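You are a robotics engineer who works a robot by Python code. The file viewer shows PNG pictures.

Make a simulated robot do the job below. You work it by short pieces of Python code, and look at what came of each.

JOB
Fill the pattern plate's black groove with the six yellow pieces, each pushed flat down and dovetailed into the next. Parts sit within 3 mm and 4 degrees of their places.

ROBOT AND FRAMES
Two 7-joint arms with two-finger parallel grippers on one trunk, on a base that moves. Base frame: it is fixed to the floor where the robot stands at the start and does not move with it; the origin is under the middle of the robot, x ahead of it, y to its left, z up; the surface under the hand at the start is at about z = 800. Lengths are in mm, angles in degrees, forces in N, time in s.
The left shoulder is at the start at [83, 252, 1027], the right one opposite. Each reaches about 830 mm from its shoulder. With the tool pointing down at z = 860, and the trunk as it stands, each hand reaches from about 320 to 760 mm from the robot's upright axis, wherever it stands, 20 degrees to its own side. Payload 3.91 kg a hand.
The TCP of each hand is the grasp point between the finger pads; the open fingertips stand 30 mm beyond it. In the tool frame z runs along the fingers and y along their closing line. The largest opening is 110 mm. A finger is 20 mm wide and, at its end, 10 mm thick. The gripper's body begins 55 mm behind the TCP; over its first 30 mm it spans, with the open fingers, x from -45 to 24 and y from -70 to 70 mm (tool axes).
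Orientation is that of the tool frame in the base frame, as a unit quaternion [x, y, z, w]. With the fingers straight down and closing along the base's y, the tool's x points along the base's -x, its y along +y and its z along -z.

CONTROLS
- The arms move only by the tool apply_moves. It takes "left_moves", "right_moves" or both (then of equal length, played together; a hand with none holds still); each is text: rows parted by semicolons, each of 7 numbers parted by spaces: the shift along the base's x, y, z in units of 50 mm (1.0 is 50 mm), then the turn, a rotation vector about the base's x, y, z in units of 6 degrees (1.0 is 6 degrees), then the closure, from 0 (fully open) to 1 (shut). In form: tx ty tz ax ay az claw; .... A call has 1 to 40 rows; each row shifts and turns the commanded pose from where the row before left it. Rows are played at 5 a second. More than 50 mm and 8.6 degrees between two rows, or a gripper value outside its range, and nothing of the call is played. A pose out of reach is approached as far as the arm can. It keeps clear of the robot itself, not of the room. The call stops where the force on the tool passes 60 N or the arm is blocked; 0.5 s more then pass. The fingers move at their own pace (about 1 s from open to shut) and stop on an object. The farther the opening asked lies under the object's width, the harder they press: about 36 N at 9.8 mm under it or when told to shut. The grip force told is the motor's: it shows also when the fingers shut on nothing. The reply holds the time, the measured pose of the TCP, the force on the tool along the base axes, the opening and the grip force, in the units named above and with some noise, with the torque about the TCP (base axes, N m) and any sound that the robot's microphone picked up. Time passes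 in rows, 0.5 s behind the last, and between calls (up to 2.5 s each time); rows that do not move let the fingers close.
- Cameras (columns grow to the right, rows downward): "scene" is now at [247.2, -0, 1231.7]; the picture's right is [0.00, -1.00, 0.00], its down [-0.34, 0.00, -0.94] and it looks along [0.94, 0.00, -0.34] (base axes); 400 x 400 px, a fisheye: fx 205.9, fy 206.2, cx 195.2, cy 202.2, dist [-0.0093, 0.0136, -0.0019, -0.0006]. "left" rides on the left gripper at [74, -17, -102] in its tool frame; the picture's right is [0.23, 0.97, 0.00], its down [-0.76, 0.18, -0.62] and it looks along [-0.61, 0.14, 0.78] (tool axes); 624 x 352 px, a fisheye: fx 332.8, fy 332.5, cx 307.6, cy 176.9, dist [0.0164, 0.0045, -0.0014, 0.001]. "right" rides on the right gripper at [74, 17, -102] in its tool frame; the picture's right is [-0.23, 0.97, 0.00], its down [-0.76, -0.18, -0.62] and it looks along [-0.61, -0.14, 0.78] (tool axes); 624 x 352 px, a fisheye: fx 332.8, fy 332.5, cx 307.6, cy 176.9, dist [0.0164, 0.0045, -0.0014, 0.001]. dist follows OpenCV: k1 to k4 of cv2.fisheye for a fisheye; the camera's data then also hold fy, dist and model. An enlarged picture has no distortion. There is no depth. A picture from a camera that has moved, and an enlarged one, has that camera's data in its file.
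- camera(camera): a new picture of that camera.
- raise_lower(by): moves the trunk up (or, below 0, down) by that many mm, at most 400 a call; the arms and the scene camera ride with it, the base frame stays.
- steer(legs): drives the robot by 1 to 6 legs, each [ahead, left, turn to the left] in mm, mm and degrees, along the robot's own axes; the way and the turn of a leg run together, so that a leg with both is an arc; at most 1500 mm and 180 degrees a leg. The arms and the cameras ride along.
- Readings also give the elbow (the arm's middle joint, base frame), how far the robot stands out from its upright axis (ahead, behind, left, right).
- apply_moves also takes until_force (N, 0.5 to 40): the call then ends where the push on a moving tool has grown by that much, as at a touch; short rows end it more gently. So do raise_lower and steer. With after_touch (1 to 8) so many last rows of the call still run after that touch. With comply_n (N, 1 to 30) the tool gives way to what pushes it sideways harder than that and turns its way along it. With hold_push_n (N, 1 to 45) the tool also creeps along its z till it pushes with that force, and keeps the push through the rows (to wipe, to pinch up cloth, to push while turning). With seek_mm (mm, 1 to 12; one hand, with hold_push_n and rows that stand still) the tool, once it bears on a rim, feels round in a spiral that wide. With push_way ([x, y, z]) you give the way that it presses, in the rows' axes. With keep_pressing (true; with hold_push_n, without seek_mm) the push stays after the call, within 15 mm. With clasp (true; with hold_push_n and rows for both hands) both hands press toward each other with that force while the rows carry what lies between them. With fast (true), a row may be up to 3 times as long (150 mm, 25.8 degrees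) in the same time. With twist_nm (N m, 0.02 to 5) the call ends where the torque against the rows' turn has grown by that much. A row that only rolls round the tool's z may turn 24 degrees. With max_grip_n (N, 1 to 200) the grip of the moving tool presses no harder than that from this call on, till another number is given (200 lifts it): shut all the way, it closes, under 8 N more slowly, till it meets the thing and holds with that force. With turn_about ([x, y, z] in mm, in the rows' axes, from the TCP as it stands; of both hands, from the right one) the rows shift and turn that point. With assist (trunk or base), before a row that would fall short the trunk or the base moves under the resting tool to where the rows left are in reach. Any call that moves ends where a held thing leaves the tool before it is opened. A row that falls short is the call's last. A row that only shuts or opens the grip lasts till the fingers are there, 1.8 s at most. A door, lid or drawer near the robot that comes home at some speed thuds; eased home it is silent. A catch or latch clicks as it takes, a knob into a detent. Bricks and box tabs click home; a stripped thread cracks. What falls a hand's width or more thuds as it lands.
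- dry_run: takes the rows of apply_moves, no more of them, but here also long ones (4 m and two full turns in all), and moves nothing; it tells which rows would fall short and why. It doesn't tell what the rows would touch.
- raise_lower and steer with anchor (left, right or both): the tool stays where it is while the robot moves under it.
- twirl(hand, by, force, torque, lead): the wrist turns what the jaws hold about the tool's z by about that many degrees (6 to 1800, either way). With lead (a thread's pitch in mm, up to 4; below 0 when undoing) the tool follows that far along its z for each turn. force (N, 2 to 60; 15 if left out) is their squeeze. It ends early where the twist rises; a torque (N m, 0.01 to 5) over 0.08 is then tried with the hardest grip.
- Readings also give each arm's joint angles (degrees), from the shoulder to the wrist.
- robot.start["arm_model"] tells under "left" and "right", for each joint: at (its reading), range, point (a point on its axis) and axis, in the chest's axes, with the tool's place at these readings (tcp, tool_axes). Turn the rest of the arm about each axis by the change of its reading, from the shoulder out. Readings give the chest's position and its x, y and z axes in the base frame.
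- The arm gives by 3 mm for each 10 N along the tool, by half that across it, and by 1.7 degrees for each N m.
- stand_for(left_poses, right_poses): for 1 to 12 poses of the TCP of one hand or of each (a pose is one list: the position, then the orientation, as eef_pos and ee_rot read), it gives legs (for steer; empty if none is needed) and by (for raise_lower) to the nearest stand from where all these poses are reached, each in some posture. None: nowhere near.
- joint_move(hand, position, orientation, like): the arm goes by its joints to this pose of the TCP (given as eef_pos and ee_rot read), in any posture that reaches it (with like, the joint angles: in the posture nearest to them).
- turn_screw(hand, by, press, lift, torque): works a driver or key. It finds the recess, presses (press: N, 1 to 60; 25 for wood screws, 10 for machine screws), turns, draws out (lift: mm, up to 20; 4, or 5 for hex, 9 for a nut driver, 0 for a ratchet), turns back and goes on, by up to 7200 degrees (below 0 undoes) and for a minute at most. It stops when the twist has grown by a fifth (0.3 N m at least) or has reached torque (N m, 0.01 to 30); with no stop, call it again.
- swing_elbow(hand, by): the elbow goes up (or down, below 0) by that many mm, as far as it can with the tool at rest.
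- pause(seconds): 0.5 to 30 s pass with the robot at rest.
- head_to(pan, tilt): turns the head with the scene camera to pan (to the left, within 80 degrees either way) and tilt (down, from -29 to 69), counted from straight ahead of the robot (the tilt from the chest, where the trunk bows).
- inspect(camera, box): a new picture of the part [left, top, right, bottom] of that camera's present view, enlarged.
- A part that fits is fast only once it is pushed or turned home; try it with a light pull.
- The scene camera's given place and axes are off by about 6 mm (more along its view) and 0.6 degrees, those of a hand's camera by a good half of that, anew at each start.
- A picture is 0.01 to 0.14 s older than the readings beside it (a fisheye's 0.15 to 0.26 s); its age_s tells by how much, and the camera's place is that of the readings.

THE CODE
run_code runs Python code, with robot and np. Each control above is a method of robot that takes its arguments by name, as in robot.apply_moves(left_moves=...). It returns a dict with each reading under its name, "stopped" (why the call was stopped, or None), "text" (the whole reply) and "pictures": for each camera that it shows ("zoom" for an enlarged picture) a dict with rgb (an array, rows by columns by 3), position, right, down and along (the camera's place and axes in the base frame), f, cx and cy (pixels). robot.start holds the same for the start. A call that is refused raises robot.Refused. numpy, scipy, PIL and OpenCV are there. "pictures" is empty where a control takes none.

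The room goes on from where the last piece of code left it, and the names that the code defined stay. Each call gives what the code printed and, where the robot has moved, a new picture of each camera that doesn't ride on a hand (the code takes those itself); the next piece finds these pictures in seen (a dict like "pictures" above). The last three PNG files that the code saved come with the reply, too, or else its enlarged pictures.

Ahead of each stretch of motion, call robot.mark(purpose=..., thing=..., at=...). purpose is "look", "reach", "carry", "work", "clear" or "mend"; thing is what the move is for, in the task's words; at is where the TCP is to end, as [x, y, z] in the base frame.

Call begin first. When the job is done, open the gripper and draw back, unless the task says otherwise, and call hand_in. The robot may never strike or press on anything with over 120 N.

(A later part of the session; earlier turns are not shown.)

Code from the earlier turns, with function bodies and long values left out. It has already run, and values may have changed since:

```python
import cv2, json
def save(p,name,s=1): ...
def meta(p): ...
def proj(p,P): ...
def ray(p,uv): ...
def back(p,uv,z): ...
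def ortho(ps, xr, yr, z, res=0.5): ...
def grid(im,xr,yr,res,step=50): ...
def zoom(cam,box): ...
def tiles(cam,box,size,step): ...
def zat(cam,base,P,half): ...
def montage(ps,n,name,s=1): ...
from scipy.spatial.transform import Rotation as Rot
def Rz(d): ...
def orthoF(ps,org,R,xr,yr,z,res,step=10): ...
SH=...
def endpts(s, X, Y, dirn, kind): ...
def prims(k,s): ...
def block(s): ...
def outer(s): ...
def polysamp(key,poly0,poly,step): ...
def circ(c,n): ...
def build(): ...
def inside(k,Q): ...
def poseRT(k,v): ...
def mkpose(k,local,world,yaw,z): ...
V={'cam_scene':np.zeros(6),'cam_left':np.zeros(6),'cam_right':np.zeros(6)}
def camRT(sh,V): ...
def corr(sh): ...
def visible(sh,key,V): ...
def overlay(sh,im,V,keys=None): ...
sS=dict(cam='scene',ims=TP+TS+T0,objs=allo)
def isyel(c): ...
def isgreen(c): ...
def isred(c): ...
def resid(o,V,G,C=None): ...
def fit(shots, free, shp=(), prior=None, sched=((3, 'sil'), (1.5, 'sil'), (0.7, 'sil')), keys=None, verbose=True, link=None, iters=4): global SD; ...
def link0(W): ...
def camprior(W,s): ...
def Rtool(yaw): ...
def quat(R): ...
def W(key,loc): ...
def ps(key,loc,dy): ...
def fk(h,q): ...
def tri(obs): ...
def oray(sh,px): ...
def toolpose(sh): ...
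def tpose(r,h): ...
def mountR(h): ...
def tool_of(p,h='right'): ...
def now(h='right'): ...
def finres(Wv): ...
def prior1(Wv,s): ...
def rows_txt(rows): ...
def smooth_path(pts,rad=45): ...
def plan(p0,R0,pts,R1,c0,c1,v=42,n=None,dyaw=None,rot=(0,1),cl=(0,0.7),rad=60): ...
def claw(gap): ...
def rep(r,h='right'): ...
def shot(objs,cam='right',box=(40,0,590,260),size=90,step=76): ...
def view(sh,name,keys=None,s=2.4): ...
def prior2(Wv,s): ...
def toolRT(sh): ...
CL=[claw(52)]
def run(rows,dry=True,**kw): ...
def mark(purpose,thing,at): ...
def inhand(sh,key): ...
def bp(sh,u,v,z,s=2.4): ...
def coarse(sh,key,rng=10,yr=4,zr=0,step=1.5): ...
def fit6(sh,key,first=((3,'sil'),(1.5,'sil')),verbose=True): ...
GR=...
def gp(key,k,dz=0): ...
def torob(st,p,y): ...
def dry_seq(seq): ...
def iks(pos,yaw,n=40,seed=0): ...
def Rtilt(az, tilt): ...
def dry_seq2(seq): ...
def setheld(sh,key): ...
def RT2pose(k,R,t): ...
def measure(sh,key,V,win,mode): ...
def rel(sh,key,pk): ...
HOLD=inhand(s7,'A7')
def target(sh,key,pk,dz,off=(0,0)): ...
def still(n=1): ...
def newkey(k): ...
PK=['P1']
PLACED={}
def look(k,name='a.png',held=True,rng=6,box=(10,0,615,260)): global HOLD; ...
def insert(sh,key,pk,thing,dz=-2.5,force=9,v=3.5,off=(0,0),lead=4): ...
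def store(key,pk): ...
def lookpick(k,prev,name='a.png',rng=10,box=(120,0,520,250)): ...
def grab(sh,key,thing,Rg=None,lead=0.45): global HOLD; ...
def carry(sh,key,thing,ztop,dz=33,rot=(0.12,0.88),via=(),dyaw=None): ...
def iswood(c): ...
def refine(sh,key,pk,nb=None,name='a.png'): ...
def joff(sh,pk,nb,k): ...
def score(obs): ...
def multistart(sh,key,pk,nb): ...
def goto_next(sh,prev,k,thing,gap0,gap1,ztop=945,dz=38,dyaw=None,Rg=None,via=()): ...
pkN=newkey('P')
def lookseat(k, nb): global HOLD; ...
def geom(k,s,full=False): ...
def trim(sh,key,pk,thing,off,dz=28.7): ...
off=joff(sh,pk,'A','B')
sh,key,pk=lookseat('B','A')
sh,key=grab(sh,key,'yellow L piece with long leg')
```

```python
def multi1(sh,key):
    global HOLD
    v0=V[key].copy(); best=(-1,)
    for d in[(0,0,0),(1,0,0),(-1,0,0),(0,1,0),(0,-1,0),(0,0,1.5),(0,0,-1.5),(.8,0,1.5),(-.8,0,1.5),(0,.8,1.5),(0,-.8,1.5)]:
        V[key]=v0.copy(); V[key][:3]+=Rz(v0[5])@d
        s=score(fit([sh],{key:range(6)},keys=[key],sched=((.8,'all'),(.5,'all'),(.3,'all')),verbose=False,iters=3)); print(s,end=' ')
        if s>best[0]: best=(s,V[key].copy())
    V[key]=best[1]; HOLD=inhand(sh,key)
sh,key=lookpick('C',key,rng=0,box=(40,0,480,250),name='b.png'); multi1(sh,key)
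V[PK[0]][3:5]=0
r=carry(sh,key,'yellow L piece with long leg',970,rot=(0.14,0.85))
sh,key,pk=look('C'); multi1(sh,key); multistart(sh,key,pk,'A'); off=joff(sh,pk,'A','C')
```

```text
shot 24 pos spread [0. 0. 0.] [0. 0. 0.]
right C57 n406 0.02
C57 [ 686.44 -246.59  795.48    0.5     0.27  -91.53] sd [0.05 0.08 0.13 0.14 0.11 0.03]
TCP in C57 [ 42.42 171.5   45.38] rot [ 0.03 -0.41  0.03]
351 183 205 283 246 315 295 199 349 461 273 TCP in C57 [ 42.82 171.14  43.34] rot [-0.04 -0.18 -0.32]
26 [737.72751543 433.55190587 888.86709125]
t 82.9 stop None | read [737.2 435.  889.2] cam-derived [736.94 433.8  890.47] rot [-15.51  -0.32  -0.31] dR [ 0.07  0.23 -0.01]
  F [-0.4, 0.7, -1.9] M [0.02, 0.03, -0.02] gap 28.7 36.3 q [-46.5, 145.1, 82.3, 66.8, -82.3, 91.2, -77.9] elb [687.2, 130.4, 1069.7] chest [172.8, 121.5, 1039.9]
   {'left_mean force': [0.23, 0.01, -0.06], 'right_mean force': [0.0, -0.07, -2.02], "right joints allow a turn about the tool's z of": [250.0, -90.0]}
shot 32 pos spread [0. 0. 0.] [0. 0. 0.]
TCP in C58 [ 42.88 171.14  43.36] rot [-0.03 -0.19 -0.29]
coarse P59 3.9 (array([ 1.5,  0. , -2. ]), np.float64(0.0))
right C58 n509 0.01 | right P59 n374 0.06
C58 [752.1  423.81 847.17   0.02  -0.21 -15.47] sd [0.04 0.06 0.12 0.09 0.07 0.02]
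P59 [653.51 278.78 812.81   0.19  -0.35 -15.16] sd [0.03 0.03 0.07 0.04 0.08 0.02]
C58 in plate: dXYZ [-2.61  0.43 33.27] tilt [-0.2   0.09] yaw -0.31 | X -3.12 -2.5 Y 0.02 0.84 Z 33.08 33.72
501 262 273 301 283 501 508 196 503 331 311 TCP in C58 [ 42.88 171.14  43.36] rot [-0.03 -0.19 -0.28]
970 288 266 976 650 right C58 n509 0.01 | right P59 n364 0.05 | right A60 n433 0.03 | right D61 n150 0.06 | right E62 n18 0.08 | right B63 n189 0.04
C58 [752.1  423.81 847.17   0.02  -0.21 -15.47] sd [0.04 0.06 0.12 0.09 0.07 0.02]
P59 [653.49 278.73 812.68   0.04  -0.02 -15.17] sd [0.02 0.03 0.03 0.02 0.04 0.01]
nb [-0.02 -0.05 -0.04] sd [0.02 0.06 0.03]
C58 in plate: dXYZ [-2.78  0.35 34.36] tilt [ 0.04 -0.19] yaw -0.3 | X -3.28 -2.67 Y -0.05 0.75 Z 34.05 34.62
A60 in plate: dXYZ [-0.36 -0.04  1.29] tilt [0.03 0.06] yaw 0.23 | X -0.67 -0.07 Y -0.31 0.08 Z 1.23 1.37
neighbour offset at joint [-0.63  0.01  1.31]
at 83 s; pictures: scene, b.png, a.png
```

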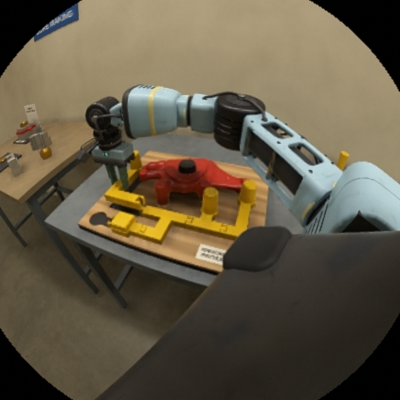

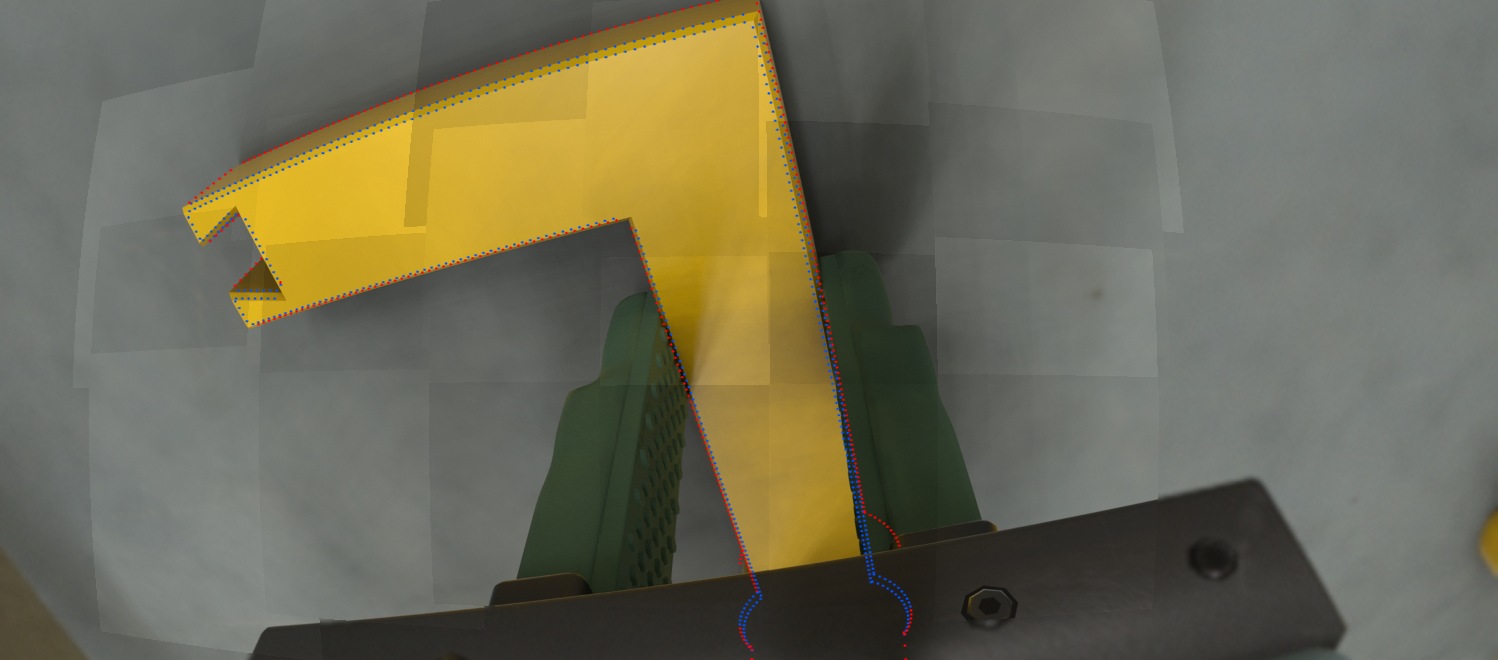

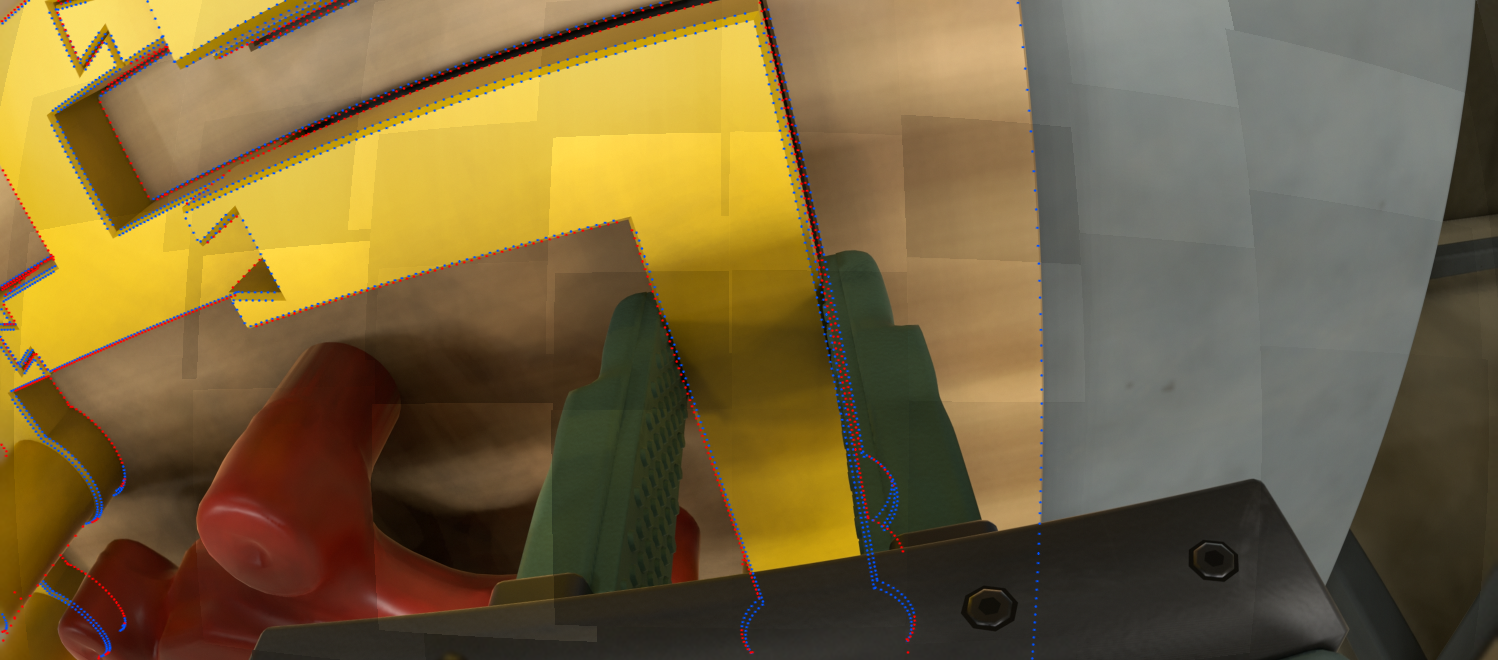

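```python
r=trim(sh,key,pk,'yellow L piece with long leg',off*0.6)
sh,key,pk=look('C',rng=0); multistart(sh,key,pk,'A'); off=joff(sh,pk,'A','C')
v=rel(sh,key,pk)
if np.linalg.norm(v[:2]-off*0.6)<1.3 and np.abs(v[3:]).max()<0.6:
    r=insert(sh,key,pk,'yellow L piece with long leg',off=off*0.6,v=4,dz=-3,lead=3)
    sh,key,pk=lookseat('C','A')
```

```text
t 83.6 stop None | read [740.9 433.6 883.8] cam-derived [739.27 433.26 882.85] rot [-15.02  -0.22  -0.31] dR [ 0.07  0.13 -0.16]
  F [-0.4, -1.1, -1.7] M [0.05, 0.05, -0.03] gap 28.7 36.3 q [-47.0, 144.7, 82.0, 66.8, -82.4, 90.4, -78.7] elb [690.7, 128.5, 1067.2] chest [172.8, 121.5, 1039.9]
   {"right joints allow a turn about the tool's z of": [250.0, -90.0]}
shot 32 pos spread [0. 0. 0.] [0. 0. 0.]
TCP in C64 [ 42.88 171.14  43.35] rot [-0.03 -0.2  -0.3 ]
right C64 n504 0.01 | right P65 n363 0.05
C64 [754.43 423.41 839.53   0.03  -0.1  -14.98] sd [0.04 0.06 0.12 0.09 0.07 0.02]
P65 [653.83 279.22 810.56   0.01  -0.02 -15.13] sd [0.03 0.03 0.06 0.03 0.07 0.01]
C64 in plate: dXYZ [-0.52 -0.04 28.91] tilt [ 0.04 -0.07] yaw 0.15 | X -0.57 -0.27 Y -0.24 0.15 Z 28.74 29.02
911 262 256 653 813 right C64 n503 0.01 | right P65 n364 0.05 | right A66 n400 0.03 | right D67 n121 0.08 | right E68 n19 0.09 | right B69 n170 0.03
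C64 [754.43 423.41 839.53   0.03  -0.1  -14.98] sd [0.04 0.06 0.12 0.09 0.08 0.02]
P65 [653.84 279.21 810.52  -0.     0.   -15.12] sd [0.02 0.03 0.04 0.02 0.04 0.01]
nb [-0.03 -0.04 -0.03] sd [0.02 0.06 0.03]
C64 in plate: dXYZ [-0.51 -0.06 29.01] tilt [ 0.05 -0.09] yaw 0.14 | X -0.56 -0.28 Y -0.24 0.13 Z 28.8 29.15
A66 in plate: dXYZ [-0.37 -0.03  1.29] tilt [0.03 0.06] yaw 0.25 | X -0.7 -0.06 Y -0.31 0.1 Z 1.23 1.37
neighbour offset at joint [-0.66  0.03  1.31]
C64 in plate: dXYZ [-0.51 -0.06 29.01] tilt [ 0.05 -0.09] yaw 0.14 | X -0.56 -0.28 Y -0.24 0.13 Z 28.8 29.15
t 86.2 stop stopped in row 10 (right hand): the force on the tool changed by as much as was asked; the commanded pose now lies on the row's line, as far along as the tool got | read [741.  432.9 856.3] cam-derived [739.4  434.18 857.3 ] rot [-15.12   0.01  -0.18] dR [0.08 0.12 0.06]
  F [0.4, 0.6, 0.5] M [0.03, -0.06, 0.0] gap 28.7 36.4 q [-50.0, 144.3, 82.3, 67.3, -83.9, 88.1, -78.5] elb [692.7, 128.7, 1054.1] chest [172.1, 121.0, 1041.8]
   {"right joints allow a turn about the tool's z of": [250.0, -90.0], 'stopped in row 10 (right hand)': "the force on the tool changed by as much as was asked; the commanded pose now lies on the row's line, as far along as the tool got"}
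shot 32 pos spread [0. 0. 0.] [0. 0. 0.]
TCP in C70 [ 42.89 171.05  43.32] rot [ 0.02 -0.18 -0.13]
by arm readings: C70 in plate: dXYZ [-0.82  0.83  3.42] tilt [-0.05  0.14] yaw -0.02 | X -0.85 -0.82 Y 0.81 0.86 Z 3.22 3.69
159 221 392 158 208 right C70 n510 0.01 | right P71 n295 0.06 | right A72 n117 0.11 | right D73 n30 0.07 | right B75 n139 0.03
C70 [754.37 424.35 813.95  -0.03   0.12 -15.14] sd [0.04 0.05 0.11 0.08 0.08 0.02]
P71 [652.57 281.14 812.76   0.04   0.18 -15.2 ] sd [0.03 0.04 0.05 0.03 0.05 0.01]
nb [ 0.19 -0.21  0.13] sd [0.06 0.09 0.06]
C70 in plate: dXYZ [ 0.69 -0.62  1.41] tilt [-0.05 -0.08] yaw 0.06 | X 0.66 0.79 Y -0.7 -0.53 Z 1.3 1.52
A72 in plate: dXYZ [-0.15 -0.21  1.29] tilt [0.03 0.06] yaw 0.4 | X -0.68 0.35 Y -0.66 0.0 Z 1.23 1.37
at 86 s; pictures: scene, a.png
```

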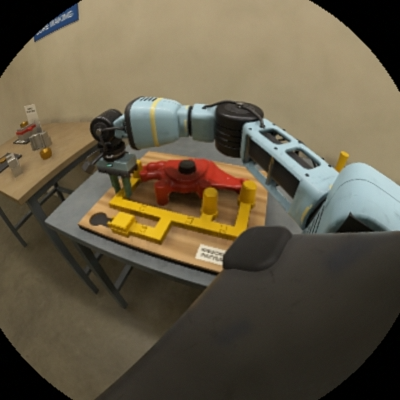

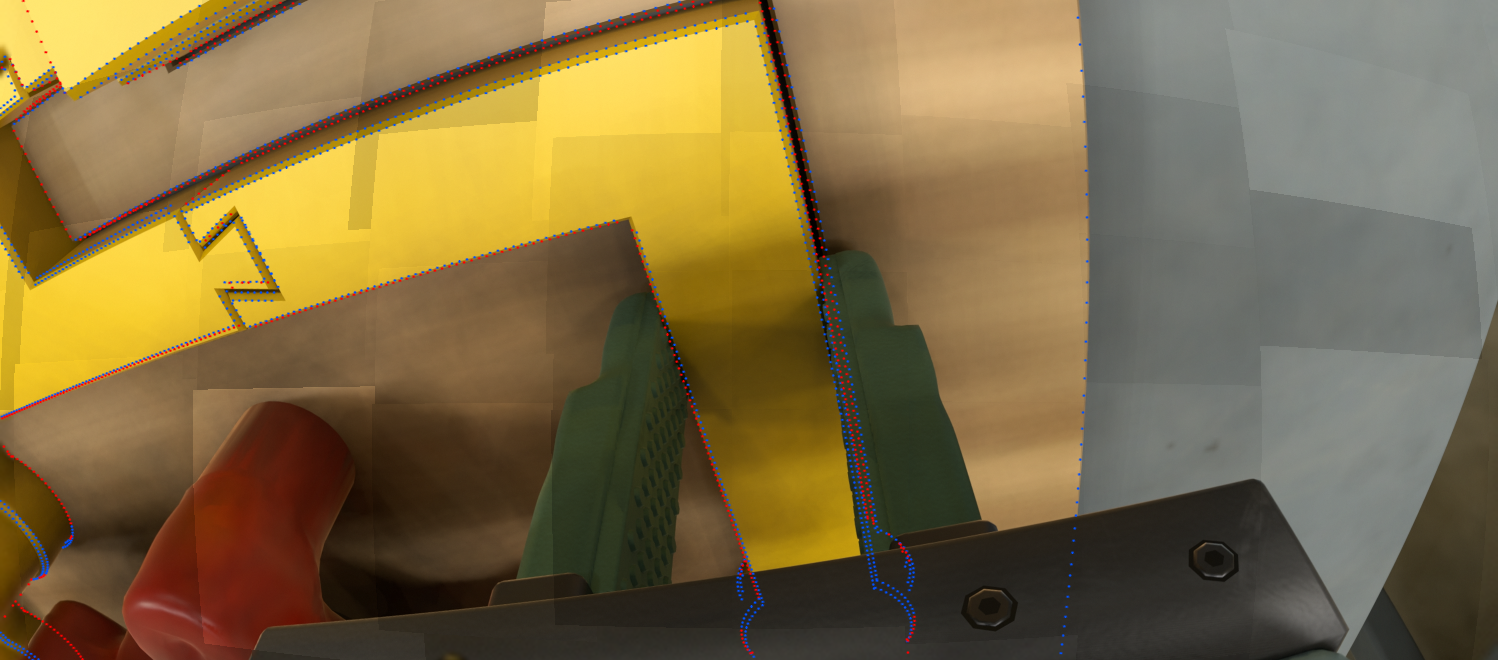

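```python
def multistart(sh,key,pk,nb):
    oth=sh['oth']; v0=V[pk].copy(); 
    def lk(Wv):
        Rp,tp=poseRT('P',Wv[pk])
        for j,kk in oth.items(): Wv[kk]=RT2pose(j,Rp@PLACED[j][0],Rp@PLACED[j][1]+tp)
    best=(-1,)
    for d in[(a,b) for a in(0,-.9,.9) for b in(0,-.9,.9)]:
        V[pk]=v0.copy(); V[pk][:3]+=Rz(v0[5])@[*d,0]
        s=score(fit([sh],{pk:range(6)},link=lk,keys=[pk]+list(oth.values()),sched=((.8,'all'),(.5,'all'),(.3,'all')),verbose=False,iters=3))
        if s>best[0]: best=(s,V[pk].copy())
        print(s,end=' ')
    V[pk]=best[1]; lk(V); refine(sh,key,pk,nb)
multistart(sh,key,pk,'A')
GR['F']=((SH['XB'],SH['YF'],84),0)
p,R=toolRT(sh)
def dry_seq3(seq):
    rows=[];pp,RR=p,R
    for q,Rq in seq: rows.append([*((q-pp)/50),*(np.degrees(Rot.from_matrix(Rq@RR.T).as_rotvec())/6),1]);pp,RR=q,Rq
    try: return robot.dry_run(right_moves=rows_txt(rows))['text'][:170]
    except robot.Refused as e: return str(e)
for tilt in(25,30,35):
  for az in(-35,-45,-55,-65):
    f0=gp('Fy','F')[0]; f1=gp(pk,'F')[0]; up=np.array([0,0,1.])
    seq=[(p+110*up,R),(np.array([830,30,980]),Rtilt(60,tilt/2)),(f0+70*up,Rtilt(az,tilt)),(f0,Rtilt(az,tilt)),(f0+60*up,Rtilt(az,tilt)),(np.array([800,50,1010.]),Rtilt(az+71,tilt)),(f1+100*up,Rtilt(az+142,tilt)),(f1,Rtilt(az+142,tilt))]
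    wr=f0-190*Rtilt(az,tilt)[:,2]; wr1=f1-190*Rtilt(az+142,tilt)[:,2]; S=np.array([388,-8,1027])
    print(tilt,az,np.linalg.norm(wr-S).round(),np.linalg.norm(wr1-S).round(),dry_seq3(seq))
```

```text
405 407 329 221 180 186 144 183 124 right C70 n509 0.01 | right P71 n296 0.06 | right A72 n118 0.12 | right D73 n30 0.07 | right B75 n138 0.03
C70 [754.37 424.35 813.96  -0.03   0.12 -15.14] sd [0.04 0.05 0.11 0.08 0.08 0.02]
P71 [652.57 281.14 812.76   0.04   0.19 -15.2 ] sd [0.03 0.04 0.05 0.03 0.05 0.01]
nb [ 0.08 -0.23  0.09] sd [0.08 0.09 0.08]
C70 in plate: dXYZ [ 0.69 -0.61  1.43] tilt [-0.04 -0.08] yaw 0.06 | X 0.66 0.79 Y -0.7 -0.53 Z 1.31 1.54
A72 in plate: dXYZ [-0.26 -0.23  1.29] tilt [0.03 0.06] yaw 0.37 | X -0.75 0.19 Y -0.65 -0.04 Z 1.23 1.37
25 -35 611.0 499.0 every row is in reach
25 -45 613.0 489.0 every row is in reach
25 -55 618.0 481.0 every row is in reach
25 -65 625.0 476.0 every row is in reach
30 -35 596.0 489.0 every row is in reach
30 -45 599.0 477.0 every row is in reach
30 -55 604.0 467.0 every row is in reach
30 -65 613.0 461.0 every row is in reach
35 -35 582.0 480.0 every row is in reach
35 -45 585.0 466.0 every row is in reach
35 -55 591.0 455.0 every row is in reach
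35 -65 601.0 447.0 every row is in reach
at 86 s; pictures: scene, a.png
```

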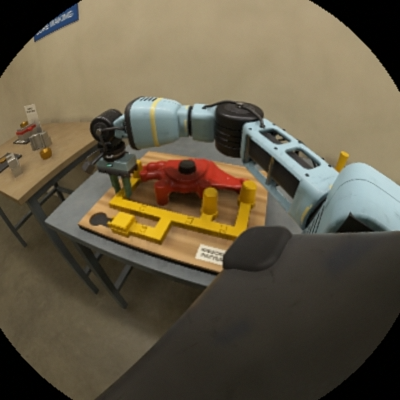

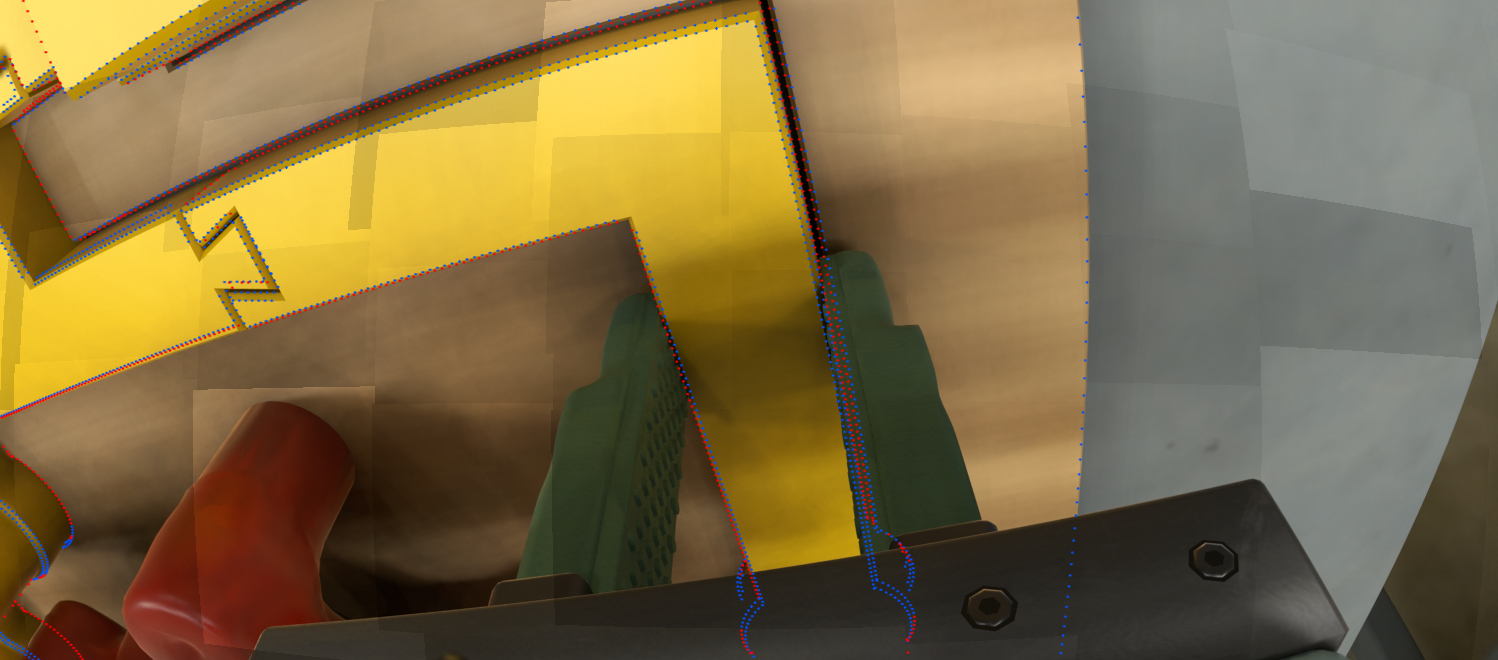

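```python
Hk=HOLD; multi1(sh,sh['oth']['A']); HOLD=Hk
rel(sh,sh['oth']['A'],pk); rel(sh,key,pk)
zz=[zat('right',corr(dict(sh,ims=[sh['base']]))[0],W(pk,(0,78,22)),30)]
montage([zz[0],overlay(sh,zz[0],V)],2,'b.png')
```

```text
103 227 61 66 89 61 63 134 50 39 67 TCP in A72 [ 42.04 171.09  43.36] rot [ 0.5  -0.19 -0.17]
A72 in plate: dXYZ [ 0.34 -0.23  1.3 ] tilt [ 0.   -0.04] yaw -0.41 | X -0.18 0.88 Y -0.45 0.24 Z 1.26 1.33
C70 in plate: dXYZ [ 0.69 -0.61  1.43] tilt [-0.04 -0.08] yaw 0.06 | X 0.66 0.79 Y -0.7 -0.53 Z 1.31 1.54
at 86 s; pictures: b.png
```

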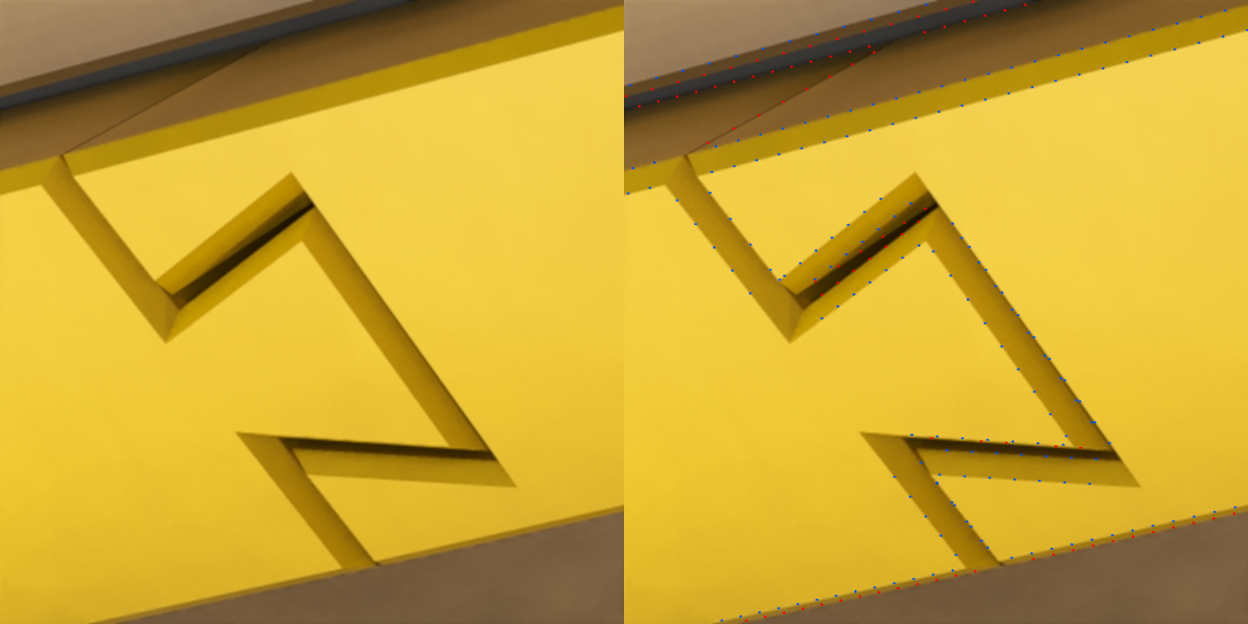

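```python
store(key,pk); store(sh['oth']['A'],pk)
GR['F']=((SH['XB'],SH['YF'],93),0); RF_=Rtilt(-30,27)
f0=gp('Fy','F')[0]; f1=gp(pk,'F')[0]; tilt=27;az=-30
d=dry_seq3([(p+110*up,R),(np.array([830,30,980]),Rtilt(60,tilt/2)),(f0+70*up,Rtilt(az,tilt)),(f0,Rtilt(az,tilt)),(f0+80*up,Rtilt(az,tilt)),(np.array([800,50,1020.]),Rtilt(az+71,tilt)),(f1+110*up,Rtilt(az+142,tilt)),(f1,Rtilt(az+142,tilt))]); print(d); assert d.startswith('every')
r=goto_next(sh,'yellow L piece with long leg','F','yellow sprue piece',41,60,ztop=965,dz=58,dyaw=-195,Rg=RF_)
sh,key=lookpick('F','Fy',box=(200,0,440,250))
```

```text
every row is in reach
t 86.9 stop None | read [741.2 432.7 856.1] cam-derived [739.59 433.96 857.2 ] rot [-15.13   0.02  -0.18] dR [0.09 0.11 0.07]
  F [-0.2, -0.5, -0.8] M [-0.01, 0.01, 0.01] gap 40.2 0.1 q [-50.0, 144.3, 82.2, 67.3, -83.9, 88.1, -78.5] elb [692.7, 128.7, 1054.1] chest [172.1, 120.9, 1041.8]
   {'left_mean force': [0.08, -0.03, 0.11], 'right_mean force': [0.19, 0.25, 0.1], "right joints allow a turn about the tool's z of": [250.0, -90.0]}
t 95.1 stop None | read [ 968.7 -386.   948.7] cam-derived [ 967.88 -383.74  948.83] rot [147.19 -23.12 -14.02] dR [ 0.04 -0.05  0.04]
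  F [0.5, 0.7, -0.4] M [-0.05, -0.04, 0.02] gap 58.6 0.1 q [-25.3, 74.3, 108.1, 46.6, -138.3, 89.7, 13.0] elb [624.0, -245.7, 1001.0] chest [172.6, 120.9, 1037.0]
   {"right joints allow a turn about the tool's z of": [160.0, -190.0]}
shot 12 pos spread [0. 0. 0.] [0. 0. 0.]
coarse F76 3.93 (array([ 2. ,  3.5, -2. ]), np.float64(1.0))
right F76 n204 0.04
F76 [ 964.67 -378.49  797.4    -0.15   -0.03 -157.44] sd [0.06 0.05 0.22 0.06 0.07 0.06]
TCP in F76 [-63.38 193.49 151.41] rot [-55.61  16.12  21.62]
at 95 s; pictures: scene, a.png
```

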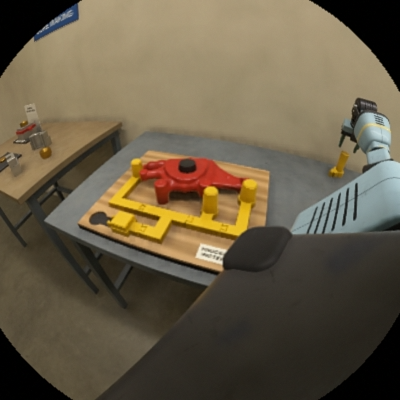

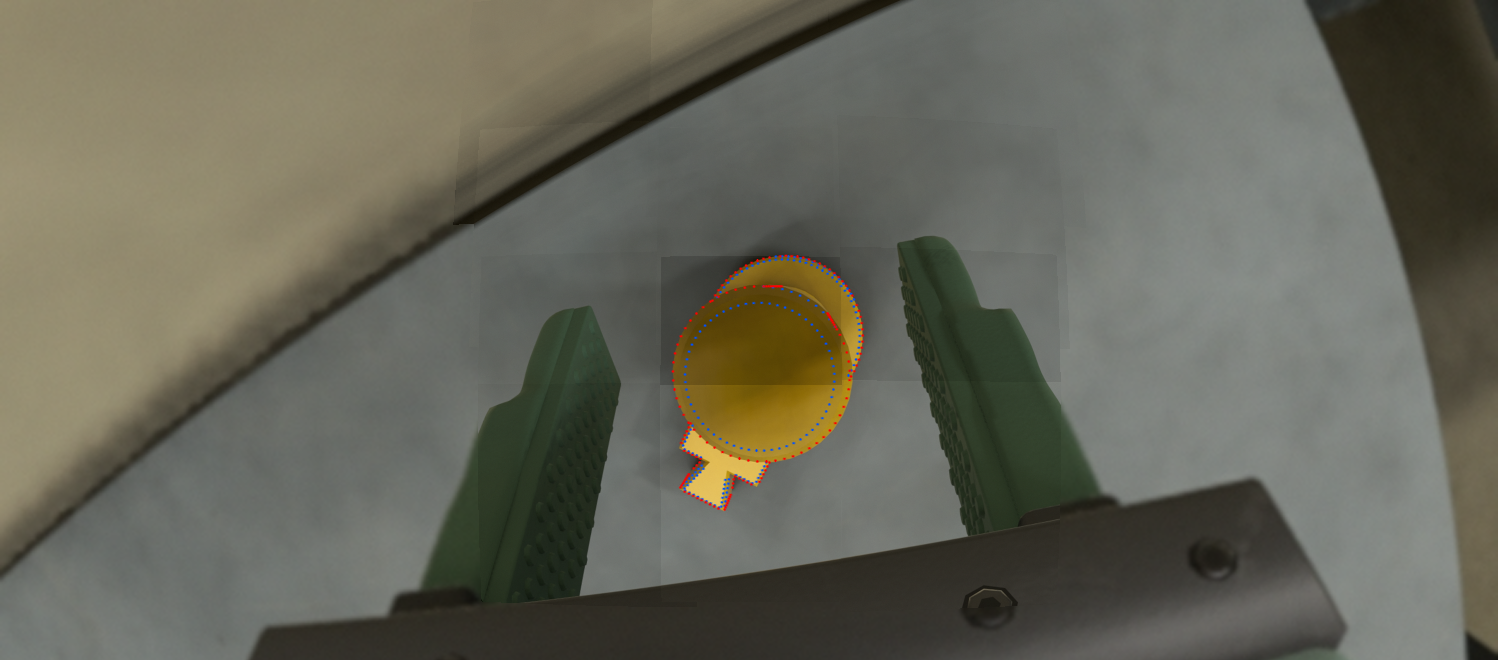

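```python
Sn=robot.camera(camera='scene')['pictures']['scene']; u=proj(Sn,W(key,(SH['XB'],SH['YF']-15,50)))
sF=shot(['Fs'],cam='scene',box=(u[0]-17,u[1]-19,u[0]+17,u[1]+19),size=22,step=14); V['Fs']=V[key].copy(); sF['far']=True
coarse(sF,'Fs',rng=8,yr=0,zr=0); fit([sF],{'Fs':[0,1,5]},sched=((3,'sil'),(1.5,'sil'),(.8,'sil')))
SH.update(rc=2.0,drz=1.0,FH=107.3);build()
sS['use']=['F0']; z0=V[key][2]
fit([sh,sF,sS],{key:range(6),'Fs':[0,1,5],'F0':[0,1,5]},shp=['Ft','FH','F0','rc'],prior=lambda Wv,s:np.r_[Wv[key][3:5]/0.15],sched=((1,'all'),(.6,'all'),(.35,'all')))
del sS['use']
p,R=toolRT(sh); g=gp(key,'F')[0]
rows=plan(p,R,[g+[0,0,35],g],RF_,CL[0],CL[0],v=20,rad=10,rot=(0,.4))
mark('reach','yellow sprue piece',g); r=run(np.vstack([rows,still()]),until_force=4)
kprev=key; sh,key=lookpick('F',key,rng=0,box=(220,60,420,250)); multi1(sh,key); view(sh,'a.png')
```

```text
shot 6 pos spread [0. 0. 0.] [0. 0. 0.]
coarse Fs 0.91 (array([ 7., -5.,  0.]), np.float64(0.0))
scene Fs n150 0.09
Fs [ 966.18 -382.29  797.4    -0.15   -0.03 -157.43] sd [0.21 0.2  0.24]
right F76 n253 0.03 | scene Fs n147 0.06 | scene F0 n155 0.04
F76 [ 964.7  -378.44  797.31   -0.     -0.14 -157.45] sd [0.05 0.05 0.23 0.04 0.04 0.06]
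Fs [ 966.24 -382.34  797.4    -0.15   -0.03 -157.41] sd [0.22 0.22 0.25]
F0 [ 968.22 -381.77  796.59    0.      0.   -157.33] sd [0.25 0.18 0.32]
{'Ft': 20.0, 'FH': 107.11, 'F0': 16.1, 'rc': 1.99}
t 98.0 stop None | read [ 967.7 -381.5  889.7] cam-derived [ 966.73 -381.31  890.54] rot [147.26 -23.08 -13.97] dR [ 0.05  0.   -0.02]
  F [0.2, 0.1, -0.2] M [-0.01, 0.0, 0.02] gap 58.6 0.0 q [-21.2, 68.7, 94.1, 51.0, -132.1, 83.4, 17.5] elb [608.1, -257.0, 974.3] chest [172.6, 120.9, 1037.0]
   {"right joints allow a turn about the tool's z of": [160.0, -190.0]}
shot 9 pos spread [0. 0. 0.] [0. 0. 0.]
right F77 n156 0.04
F77 [ 963.71 -379.5   796.29   -0.06   -0.05 -158.7 ] sd [0.08 0.07 0.58 0.1  0.07 0.15]
TCP in F77 [-64.7  189.9   94.25] rot [-54.31  16.51  21.3 ]
172 182 32 116 119 172 172 182 176 174 173 TCP in F77 [-64.84 189.78  93.59] rot [-55.53  15.96  21.73]
at 98 s; pictures: scene, a.png
```

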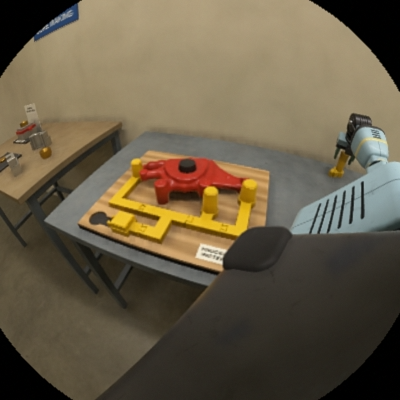

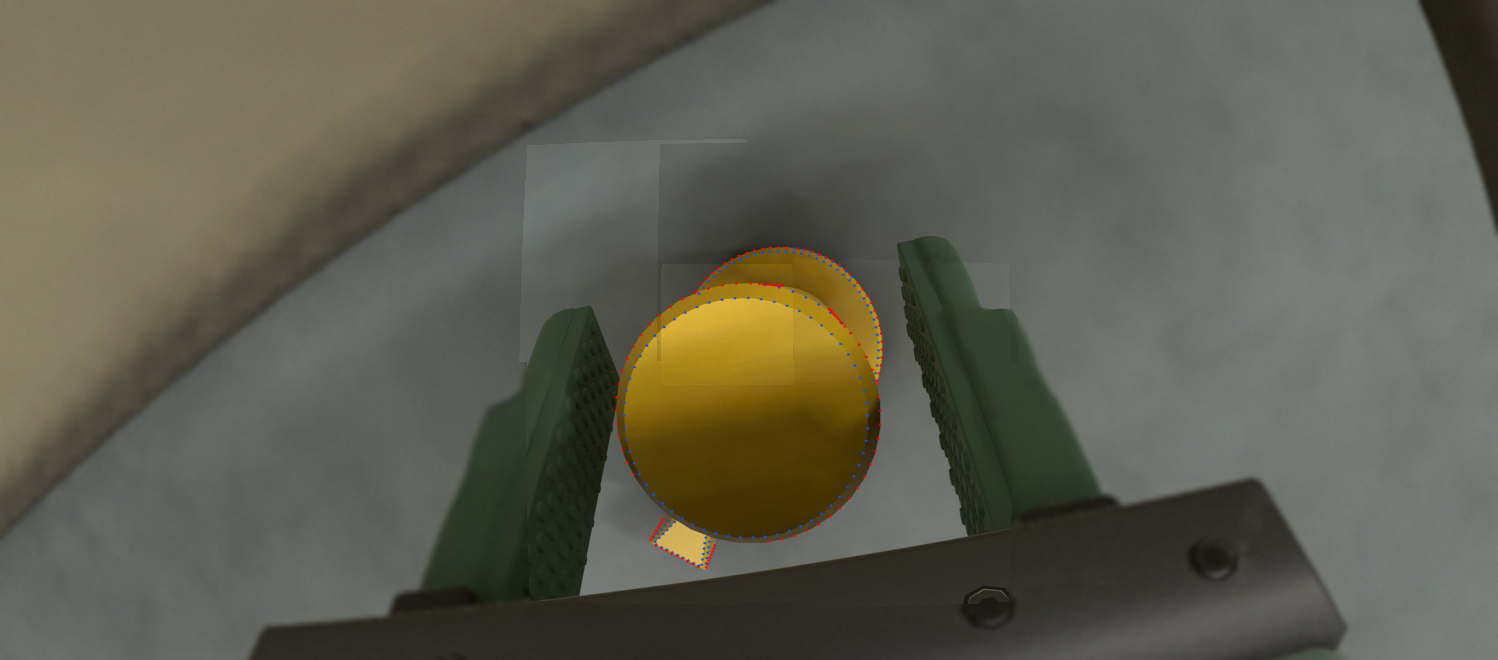

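```python
r=run([[0,0,0,0,0,0,1]],dry=False)
sh,key=lookpick('F',key,rng=0,box=(220,60,420,250),name='b.png'); multi1(sh,key); print(V[key]); view(sh,'b.png')
assert 34<r['right_finger_gap']<42 and np.abs(V[key][3:5]).max()<3
V[PK[0]][3:5]=0
p,R=toolRT(sh); q,Rq=target(sh,key,PK[0],35)
rows=plan(p,R,[p+[0,0,55],[870,-130,1020],[q[0],q[1],1018],q],Rq,1,1,v=36,rot=(0.06,0.92),rad=60,dyaw=142)
print(len(rows),q); mark('carry','yellow sprue piece',q); r=run(np.vstack([rows,still(2)]))
sh,key,pk=look('F'); multi1(sh,key); multistart(sh,key,pk,'B'); off=joff(sh,pk,'B','F')
```

```text
t 99.0 stop None | read [ 967.7 -381.4  890.8] cam-derived [ 967.14 -380.85  890.62] rot [146.91 -23.03 -14.38] dR [ 0.01 -0.14 -0.11]
  F [-0.2, -0.9, 0.4] M [0.02, 0.0, 0.0] gap 38.6 36.3 q [-21.3, 68.7, 94.0, 51.4, -132.3, 83.5, 18.3] elb [606.3, -258.5, 973.3] chest [172.6, 120.9, 1037.0]
   {'left_mean force': [0.05, -0.11, 0.07], 'right_mean force': [-0.13, -0.09, 0.16], "right joints allow a turn about the tool's z of": [160.0, -190.0]}
shot 9 pos spread [0. 0. 0.] [0. 0. 0.]
right F78 n129 0.07
F78 [ 964.35 -379.32  795.54   -0.39    0.04 -156.85] sd [0.12 0.11 0.47 0.08 0.09 0.16]
TCP in F78 [-64.14 190.07  95.07] rot [-56.46  15.83  21.89]
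127 72 65 48 86 126 72 118 107 104 127 TCP in F78 [-64.34 189.92  92.27] rot [-56.06  16.01  21.85]
[ 964.18512476 -379.40676287  798.34686349   -0.33459683    0.08359872 -157.27457659]
32 [640.28329209 481.28961168 940.0306772 ]
t 106.0 stop None | read [641.3 480.3 940.6] cam-derived [640.55 480.89 940.43] rot [-70.35  10.28  25.26] dR [ 0.2   0.04 -0.07]
  F [-0.5, 0.2, -0.6] M [-0.03, 0.0, 0.03] gap 38.6 35.9 q [-44.4, 138.5, 87.0, 86.9, -75.8, 68.4, -12.1] elb [702.7, 93.0, 1079.1] chest [173.7, 120.5, 1038.2]
   {'left_mean force': [-0.26, -0.05, 0.13], 'right_mean force': [0.0, -0.38, -1.38], "right joints allow a turn about the tool's z of": [190.0, -160.0]}
shot 32 pos spread [0. 0. 0.] [0. 0. 0.]
TCP in F79 [-64.36 189.91  92.21] rot [-57.22  15.53  22.17]
coarse P80 4.43 (array([-1.5,  0. , -2. ]), np.float64(0.0))
right F79 n204 0.03 | right P80 n150 0.07
F79 [641.11 477.92 848.2    0.19   0.34 -13.84] sd [0.09 0.04 0.12 0.03 0.06 0.1 ]
P80 [652.73 280.6  812.18  -0.29   0.95 -14.94] sd [0.09 0.04 1.66 0.53 0.23 0.03]
F79 in plate: dXYZ [-0.14  0.31 36.81] tilt [ 0.61 -0.46] yaw 1.11 | X -0.21 1.01 Y -0.02 0.56 Z 36.1 36.95
170 139 154 128 112 160 170 102 148 170 117 TCP in F79 [-64.36 189.91  92.21] rot [-57.21  15.53  22.16]
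112 150 130 74 174 155 77 178 134 right F79 n204 0.03 | right P80 n132 0.03 | right B84 n10 0.10 | right C85 n76 0.02
F79 [641.11 477.92 848.2    0.19   0.34 -13.84] sd [0.09 0.04 0.12 0.03 0.06 0.1 ]
P80 [652.97 280.21 812.81   0.07   1.05 -15.1 ] sd [0.08 0.04 0.63 0.18 0.14 0.02]
nb [-0.04 -0.03  0.01] sd [0.16 0.22 0.19]
F79 in plate: dXYZ [-1.07  0.67 34.94] tilt [ 0.3  -0.65] yaw 1.26 | X -1.16 0.23 Y 0.29 0.95 Z 34.51 35.09
B84 in plate: dXYZ [-0.64 -0.66  1.25] tilt [ 0.03 -0.01] yaw 0.25 | X -0.85 -0.38 Y -0.78 -0.57 Z 1.21 1.28
neighbour offset at joint [-0.82 -0.68  1.27]
at 106 s; pictures: scene, b.png, a.png
```

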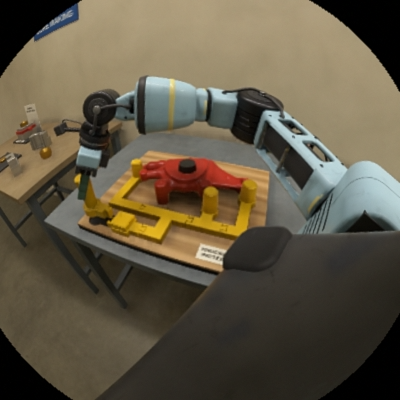

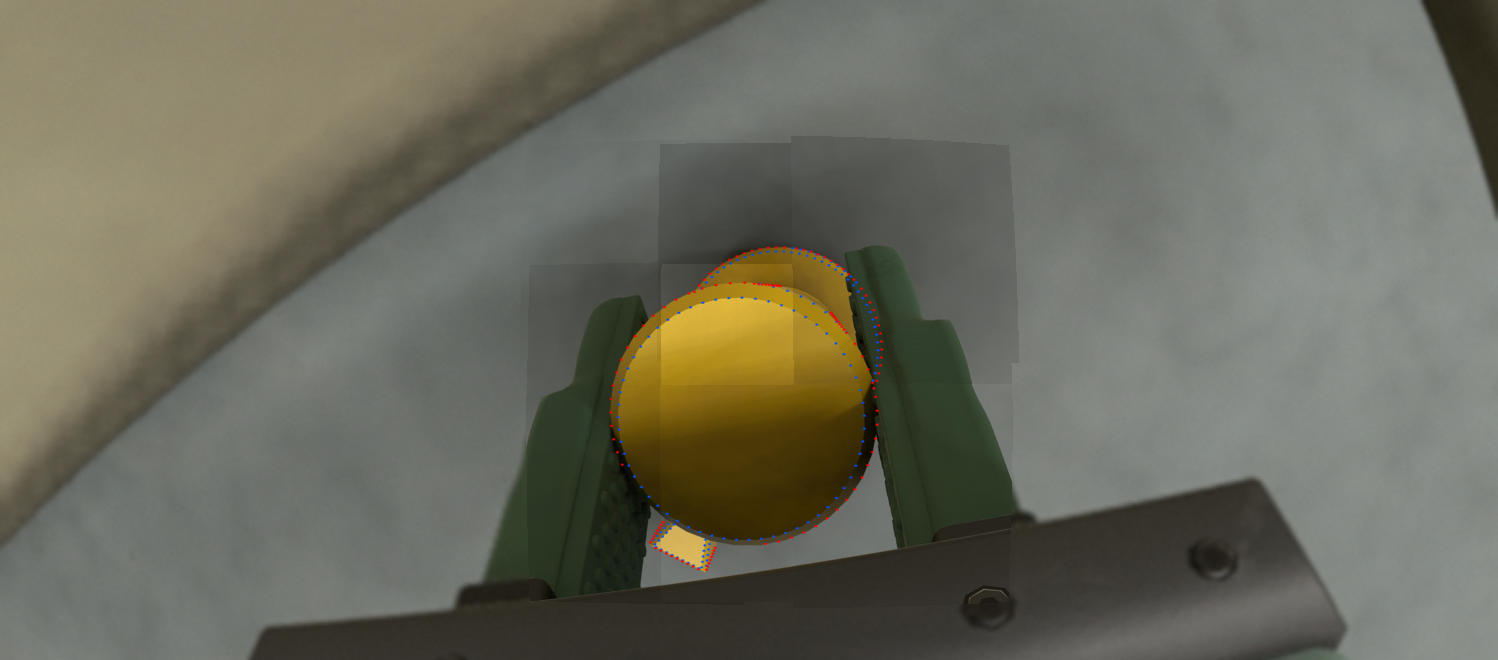

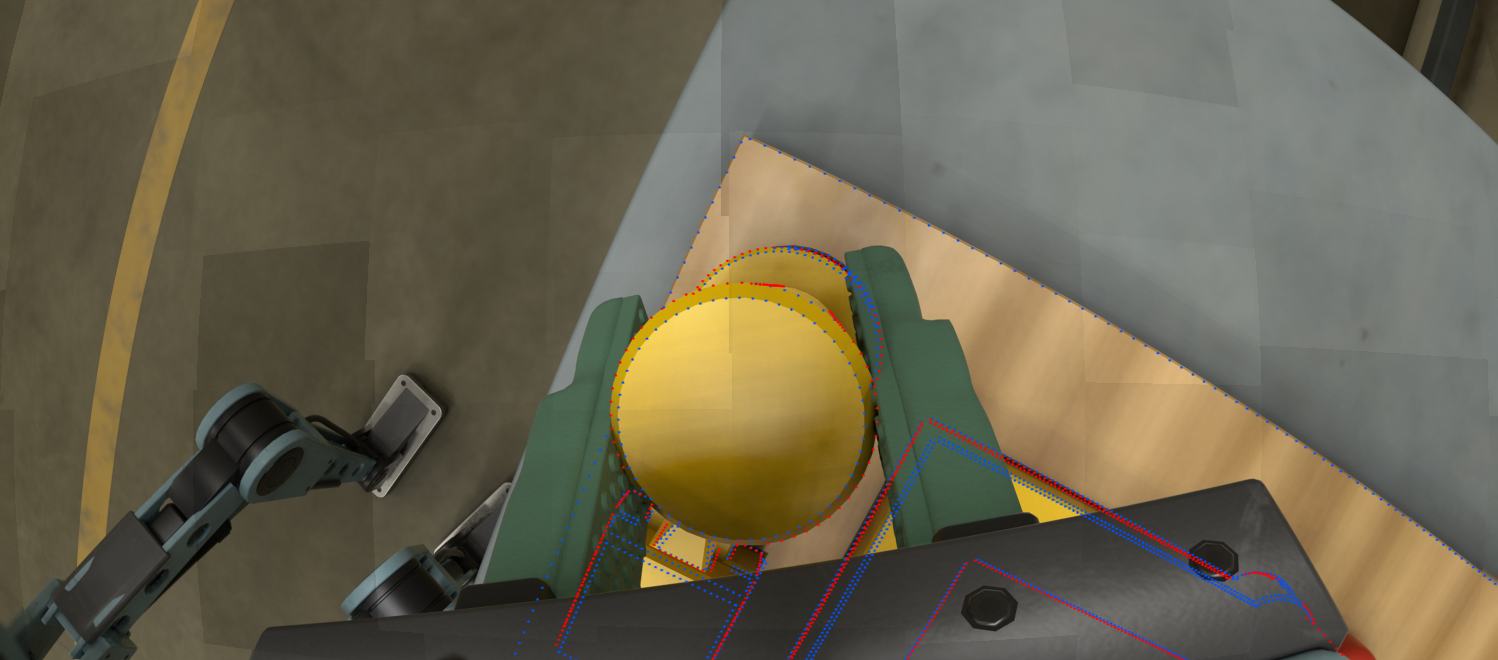

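```python
def sceneF(keyH,pkH,first=True):
    pkS=newkey('P'); V[pkS]=V[pkN].copy(); ks={j:newkey(j) for j in 'ABCDEF'}
    sC=shot([pkS]+list(ks.values()),cam='scene',box=(70,150,275,260),size=28,step=22); sC['far']=True
    Ro,to=poseRT('F',V[keyH]); Rp,tp=poseRT('P',V[pkH]); PL=dict(PLACED,F=(Rp.T@Ro,Rp.T@(to-tp)))
    for j in 'ABCDEF': V[j+'rel']=RT2pose(j,*PL[j])
    for j in 'ABCDE': V[j+'rel'][2:5]=[1.3,0,0]
    def lkS(Wv):
        Rp,tp=poseRT('P',Wv[pkS])
        for j,kk in ks.items(): Rj,tj=poseRT(j,Wv[j+'rel']); Wv[kk]=RT2pose(j,Rp@Rj,Rp@tj+tp)
    lkS(V)
    fit([sC],{pkS:range(6)},link=lkS,keys=[pkS]+[ks[j] for j in 'ABCDE'],sched=((4,'sil'),(2,'sil'),(1,'sil')),verbose=False)
    fr={pkS:range(6),'Frel':range(6)}; fr.update({j+'rel':[0,1,5] for j in 'ABCDE'})
    fit([sC],{'Frel':range(6)},link=lkS,keys=[ks['F']],sched=((3,'sil'),(1.5,'sil')),verbose=False)
    fit([sC],fr,link=lkS,sched=((1.2,'sil'),(.7,'sil')))
    return sC,pkS,ks,lkS,fr
sC,pkS,ks,lkS,fr=sceneF(key,pk)
def joint(sh,key,pk):
    def lk(Wv):
        lkS(Wv); Rp,tp=poseRT('P',Wv[pk])
        for j,kk in dict(sh['oth'],F=key).items(): Rj,tj=poseRT(j,Wv[j+'rel']); Wv[kk]=RT2pose(j,Rp@Rj,Rp@tj+tp)
    Ro,to=poseRT('F',V[key]); Rj,tj=poseRT('F',V['Frel']); Rp=Ro@Rj.T; V[pk]=RT2pose('P',Rp,to-Rp@tj)
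    fit([sC,sh],dict(fr,**{pk:range(6)}),link=lk,prior=lambda Wv,s:Wv[pk][3:5]/0.2,sched=((1,'all'),(.6,'all'),(.4,'all')),iters=3)
    rel(sh,key,pk)
joint(sh,key,pk); off=joff(sh,pk,'B','F')
def closeups():
    b=corr(dict(sC,ims=[sC['base']]))[0]; z1=zat('scene',b,W(pkS,(SH['XB'],165,30)),14); z2=zat('right',corr(dict(sh,ims=[sh['base']]))[0],W(key,(SH['XB']+5,135,22)),26);z3=zat('right',corr(dict(sh,ims=[sh['base']]))[0],W(key,(SH['XB'],210,22)),30)
    montage([cv2.resize(z1['rgb'],(624,624)),z2,z3,cv2.resize(overlay(sC,z1,V),(624,624)),overlay(sh,z2,V),overlay(sh,z3,V)],3,'a.png',.85)
closeups()
```

```text
shot 50 pos spread [0. 0. 0.] [0. 0. 0.]
scene P86 n764 0.08 | scene A87 n33 0.02 | scene B88 n38 0.03 | scene C89 n129 0.06 | scene D90 n61 0.16 | scene E91 n150 0.04 | scene F92 n101 0.10
P86 [655.71 281.54 810.23  -0.05  -0.   -15.23] sd [0.12 0.06 0.13 0.03 0.04 0.02]
Frel [-63.08 186.97  37.43  -0.02   0.28   0.16] sd [0.4  0.58 0.56 0.38 0.32 0.28]
Arel [-14.46   7.88   1.3    0.     0.    -0.16] sd [0.29 0.33 0.63]
Brel [-63.05  93.07   1.3    0.     0.     0.3 ] sd [0.22 0.4  0.27]
Crel [ 60.13 164.67   1.3    0.     0.     0.05] sd [0.34 0.13 0.13]
Drel [ 19.32 -90.05   1.3    0.     0.    -0.3 ] sd [0.29 0.26 0.53]
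Erel [  74.   -174.98    1.3     0.      0.      0.17] sd [0.37 0.09 0.1 ]
scene P86 n766 0.07 | scene A87 n33 0.02 | scene B88 n37 0.04 | scene C89 n128 0.05 | scene D90 n60 0.17 | scene E91 n147 0.04 | scene F92 n101 0.09 | right F79 n210 0.04 | right P80 n41 0.19 | right B84 n20 0.18 | right C85 n52 0.16
P86 [655.67 281.55 810.26  -0.05   0.02 -15.23] sd [0.1  0.06 0.12 0.03 0.04 0.02]
Frel [-63.05 186.93  37.39  -0.02   0.28   0.11] sd [0.11 0.11 0.18 0.14 0.13 0.11]
Arel [-14.45   7.87   1.3    0.     0.    -0.13] sd [0.3  0.33 0.64]
Brel [-63.15  92.8    1.3    0.     0.     0.39] sd [0.13 0.15 0.2 ]
Crel [ 60.51 164.68   1.3    0.     0.     0.1 ] sd [0.13 0.11 0.1 ]
Drel [ 19.3  -90.08   1.3    0.     0.    -0.22] sd [0.29 0.27 0.55]
Erel [  74.02 -174.99    1.3     0.      0.      0.16] sd [0.37 0.09 0.1 ]
P80 [657.22 281.39 810.38   0.13   0.07 -13.94] sd [0.28 0.08 0.34 0.12 0.14 0.08]
F79 in plate: dXYZ [-0.55 -0.07 37.39] tilt [-0.02  0.28] yaw 0.11 | X -0.55 -0.43 Y -0.1 -0.04 Z 37.33 37.49
neighbour offset at joint [-0.92 -0.72  1.3 ]
at 106 s; pictures: a.png
```

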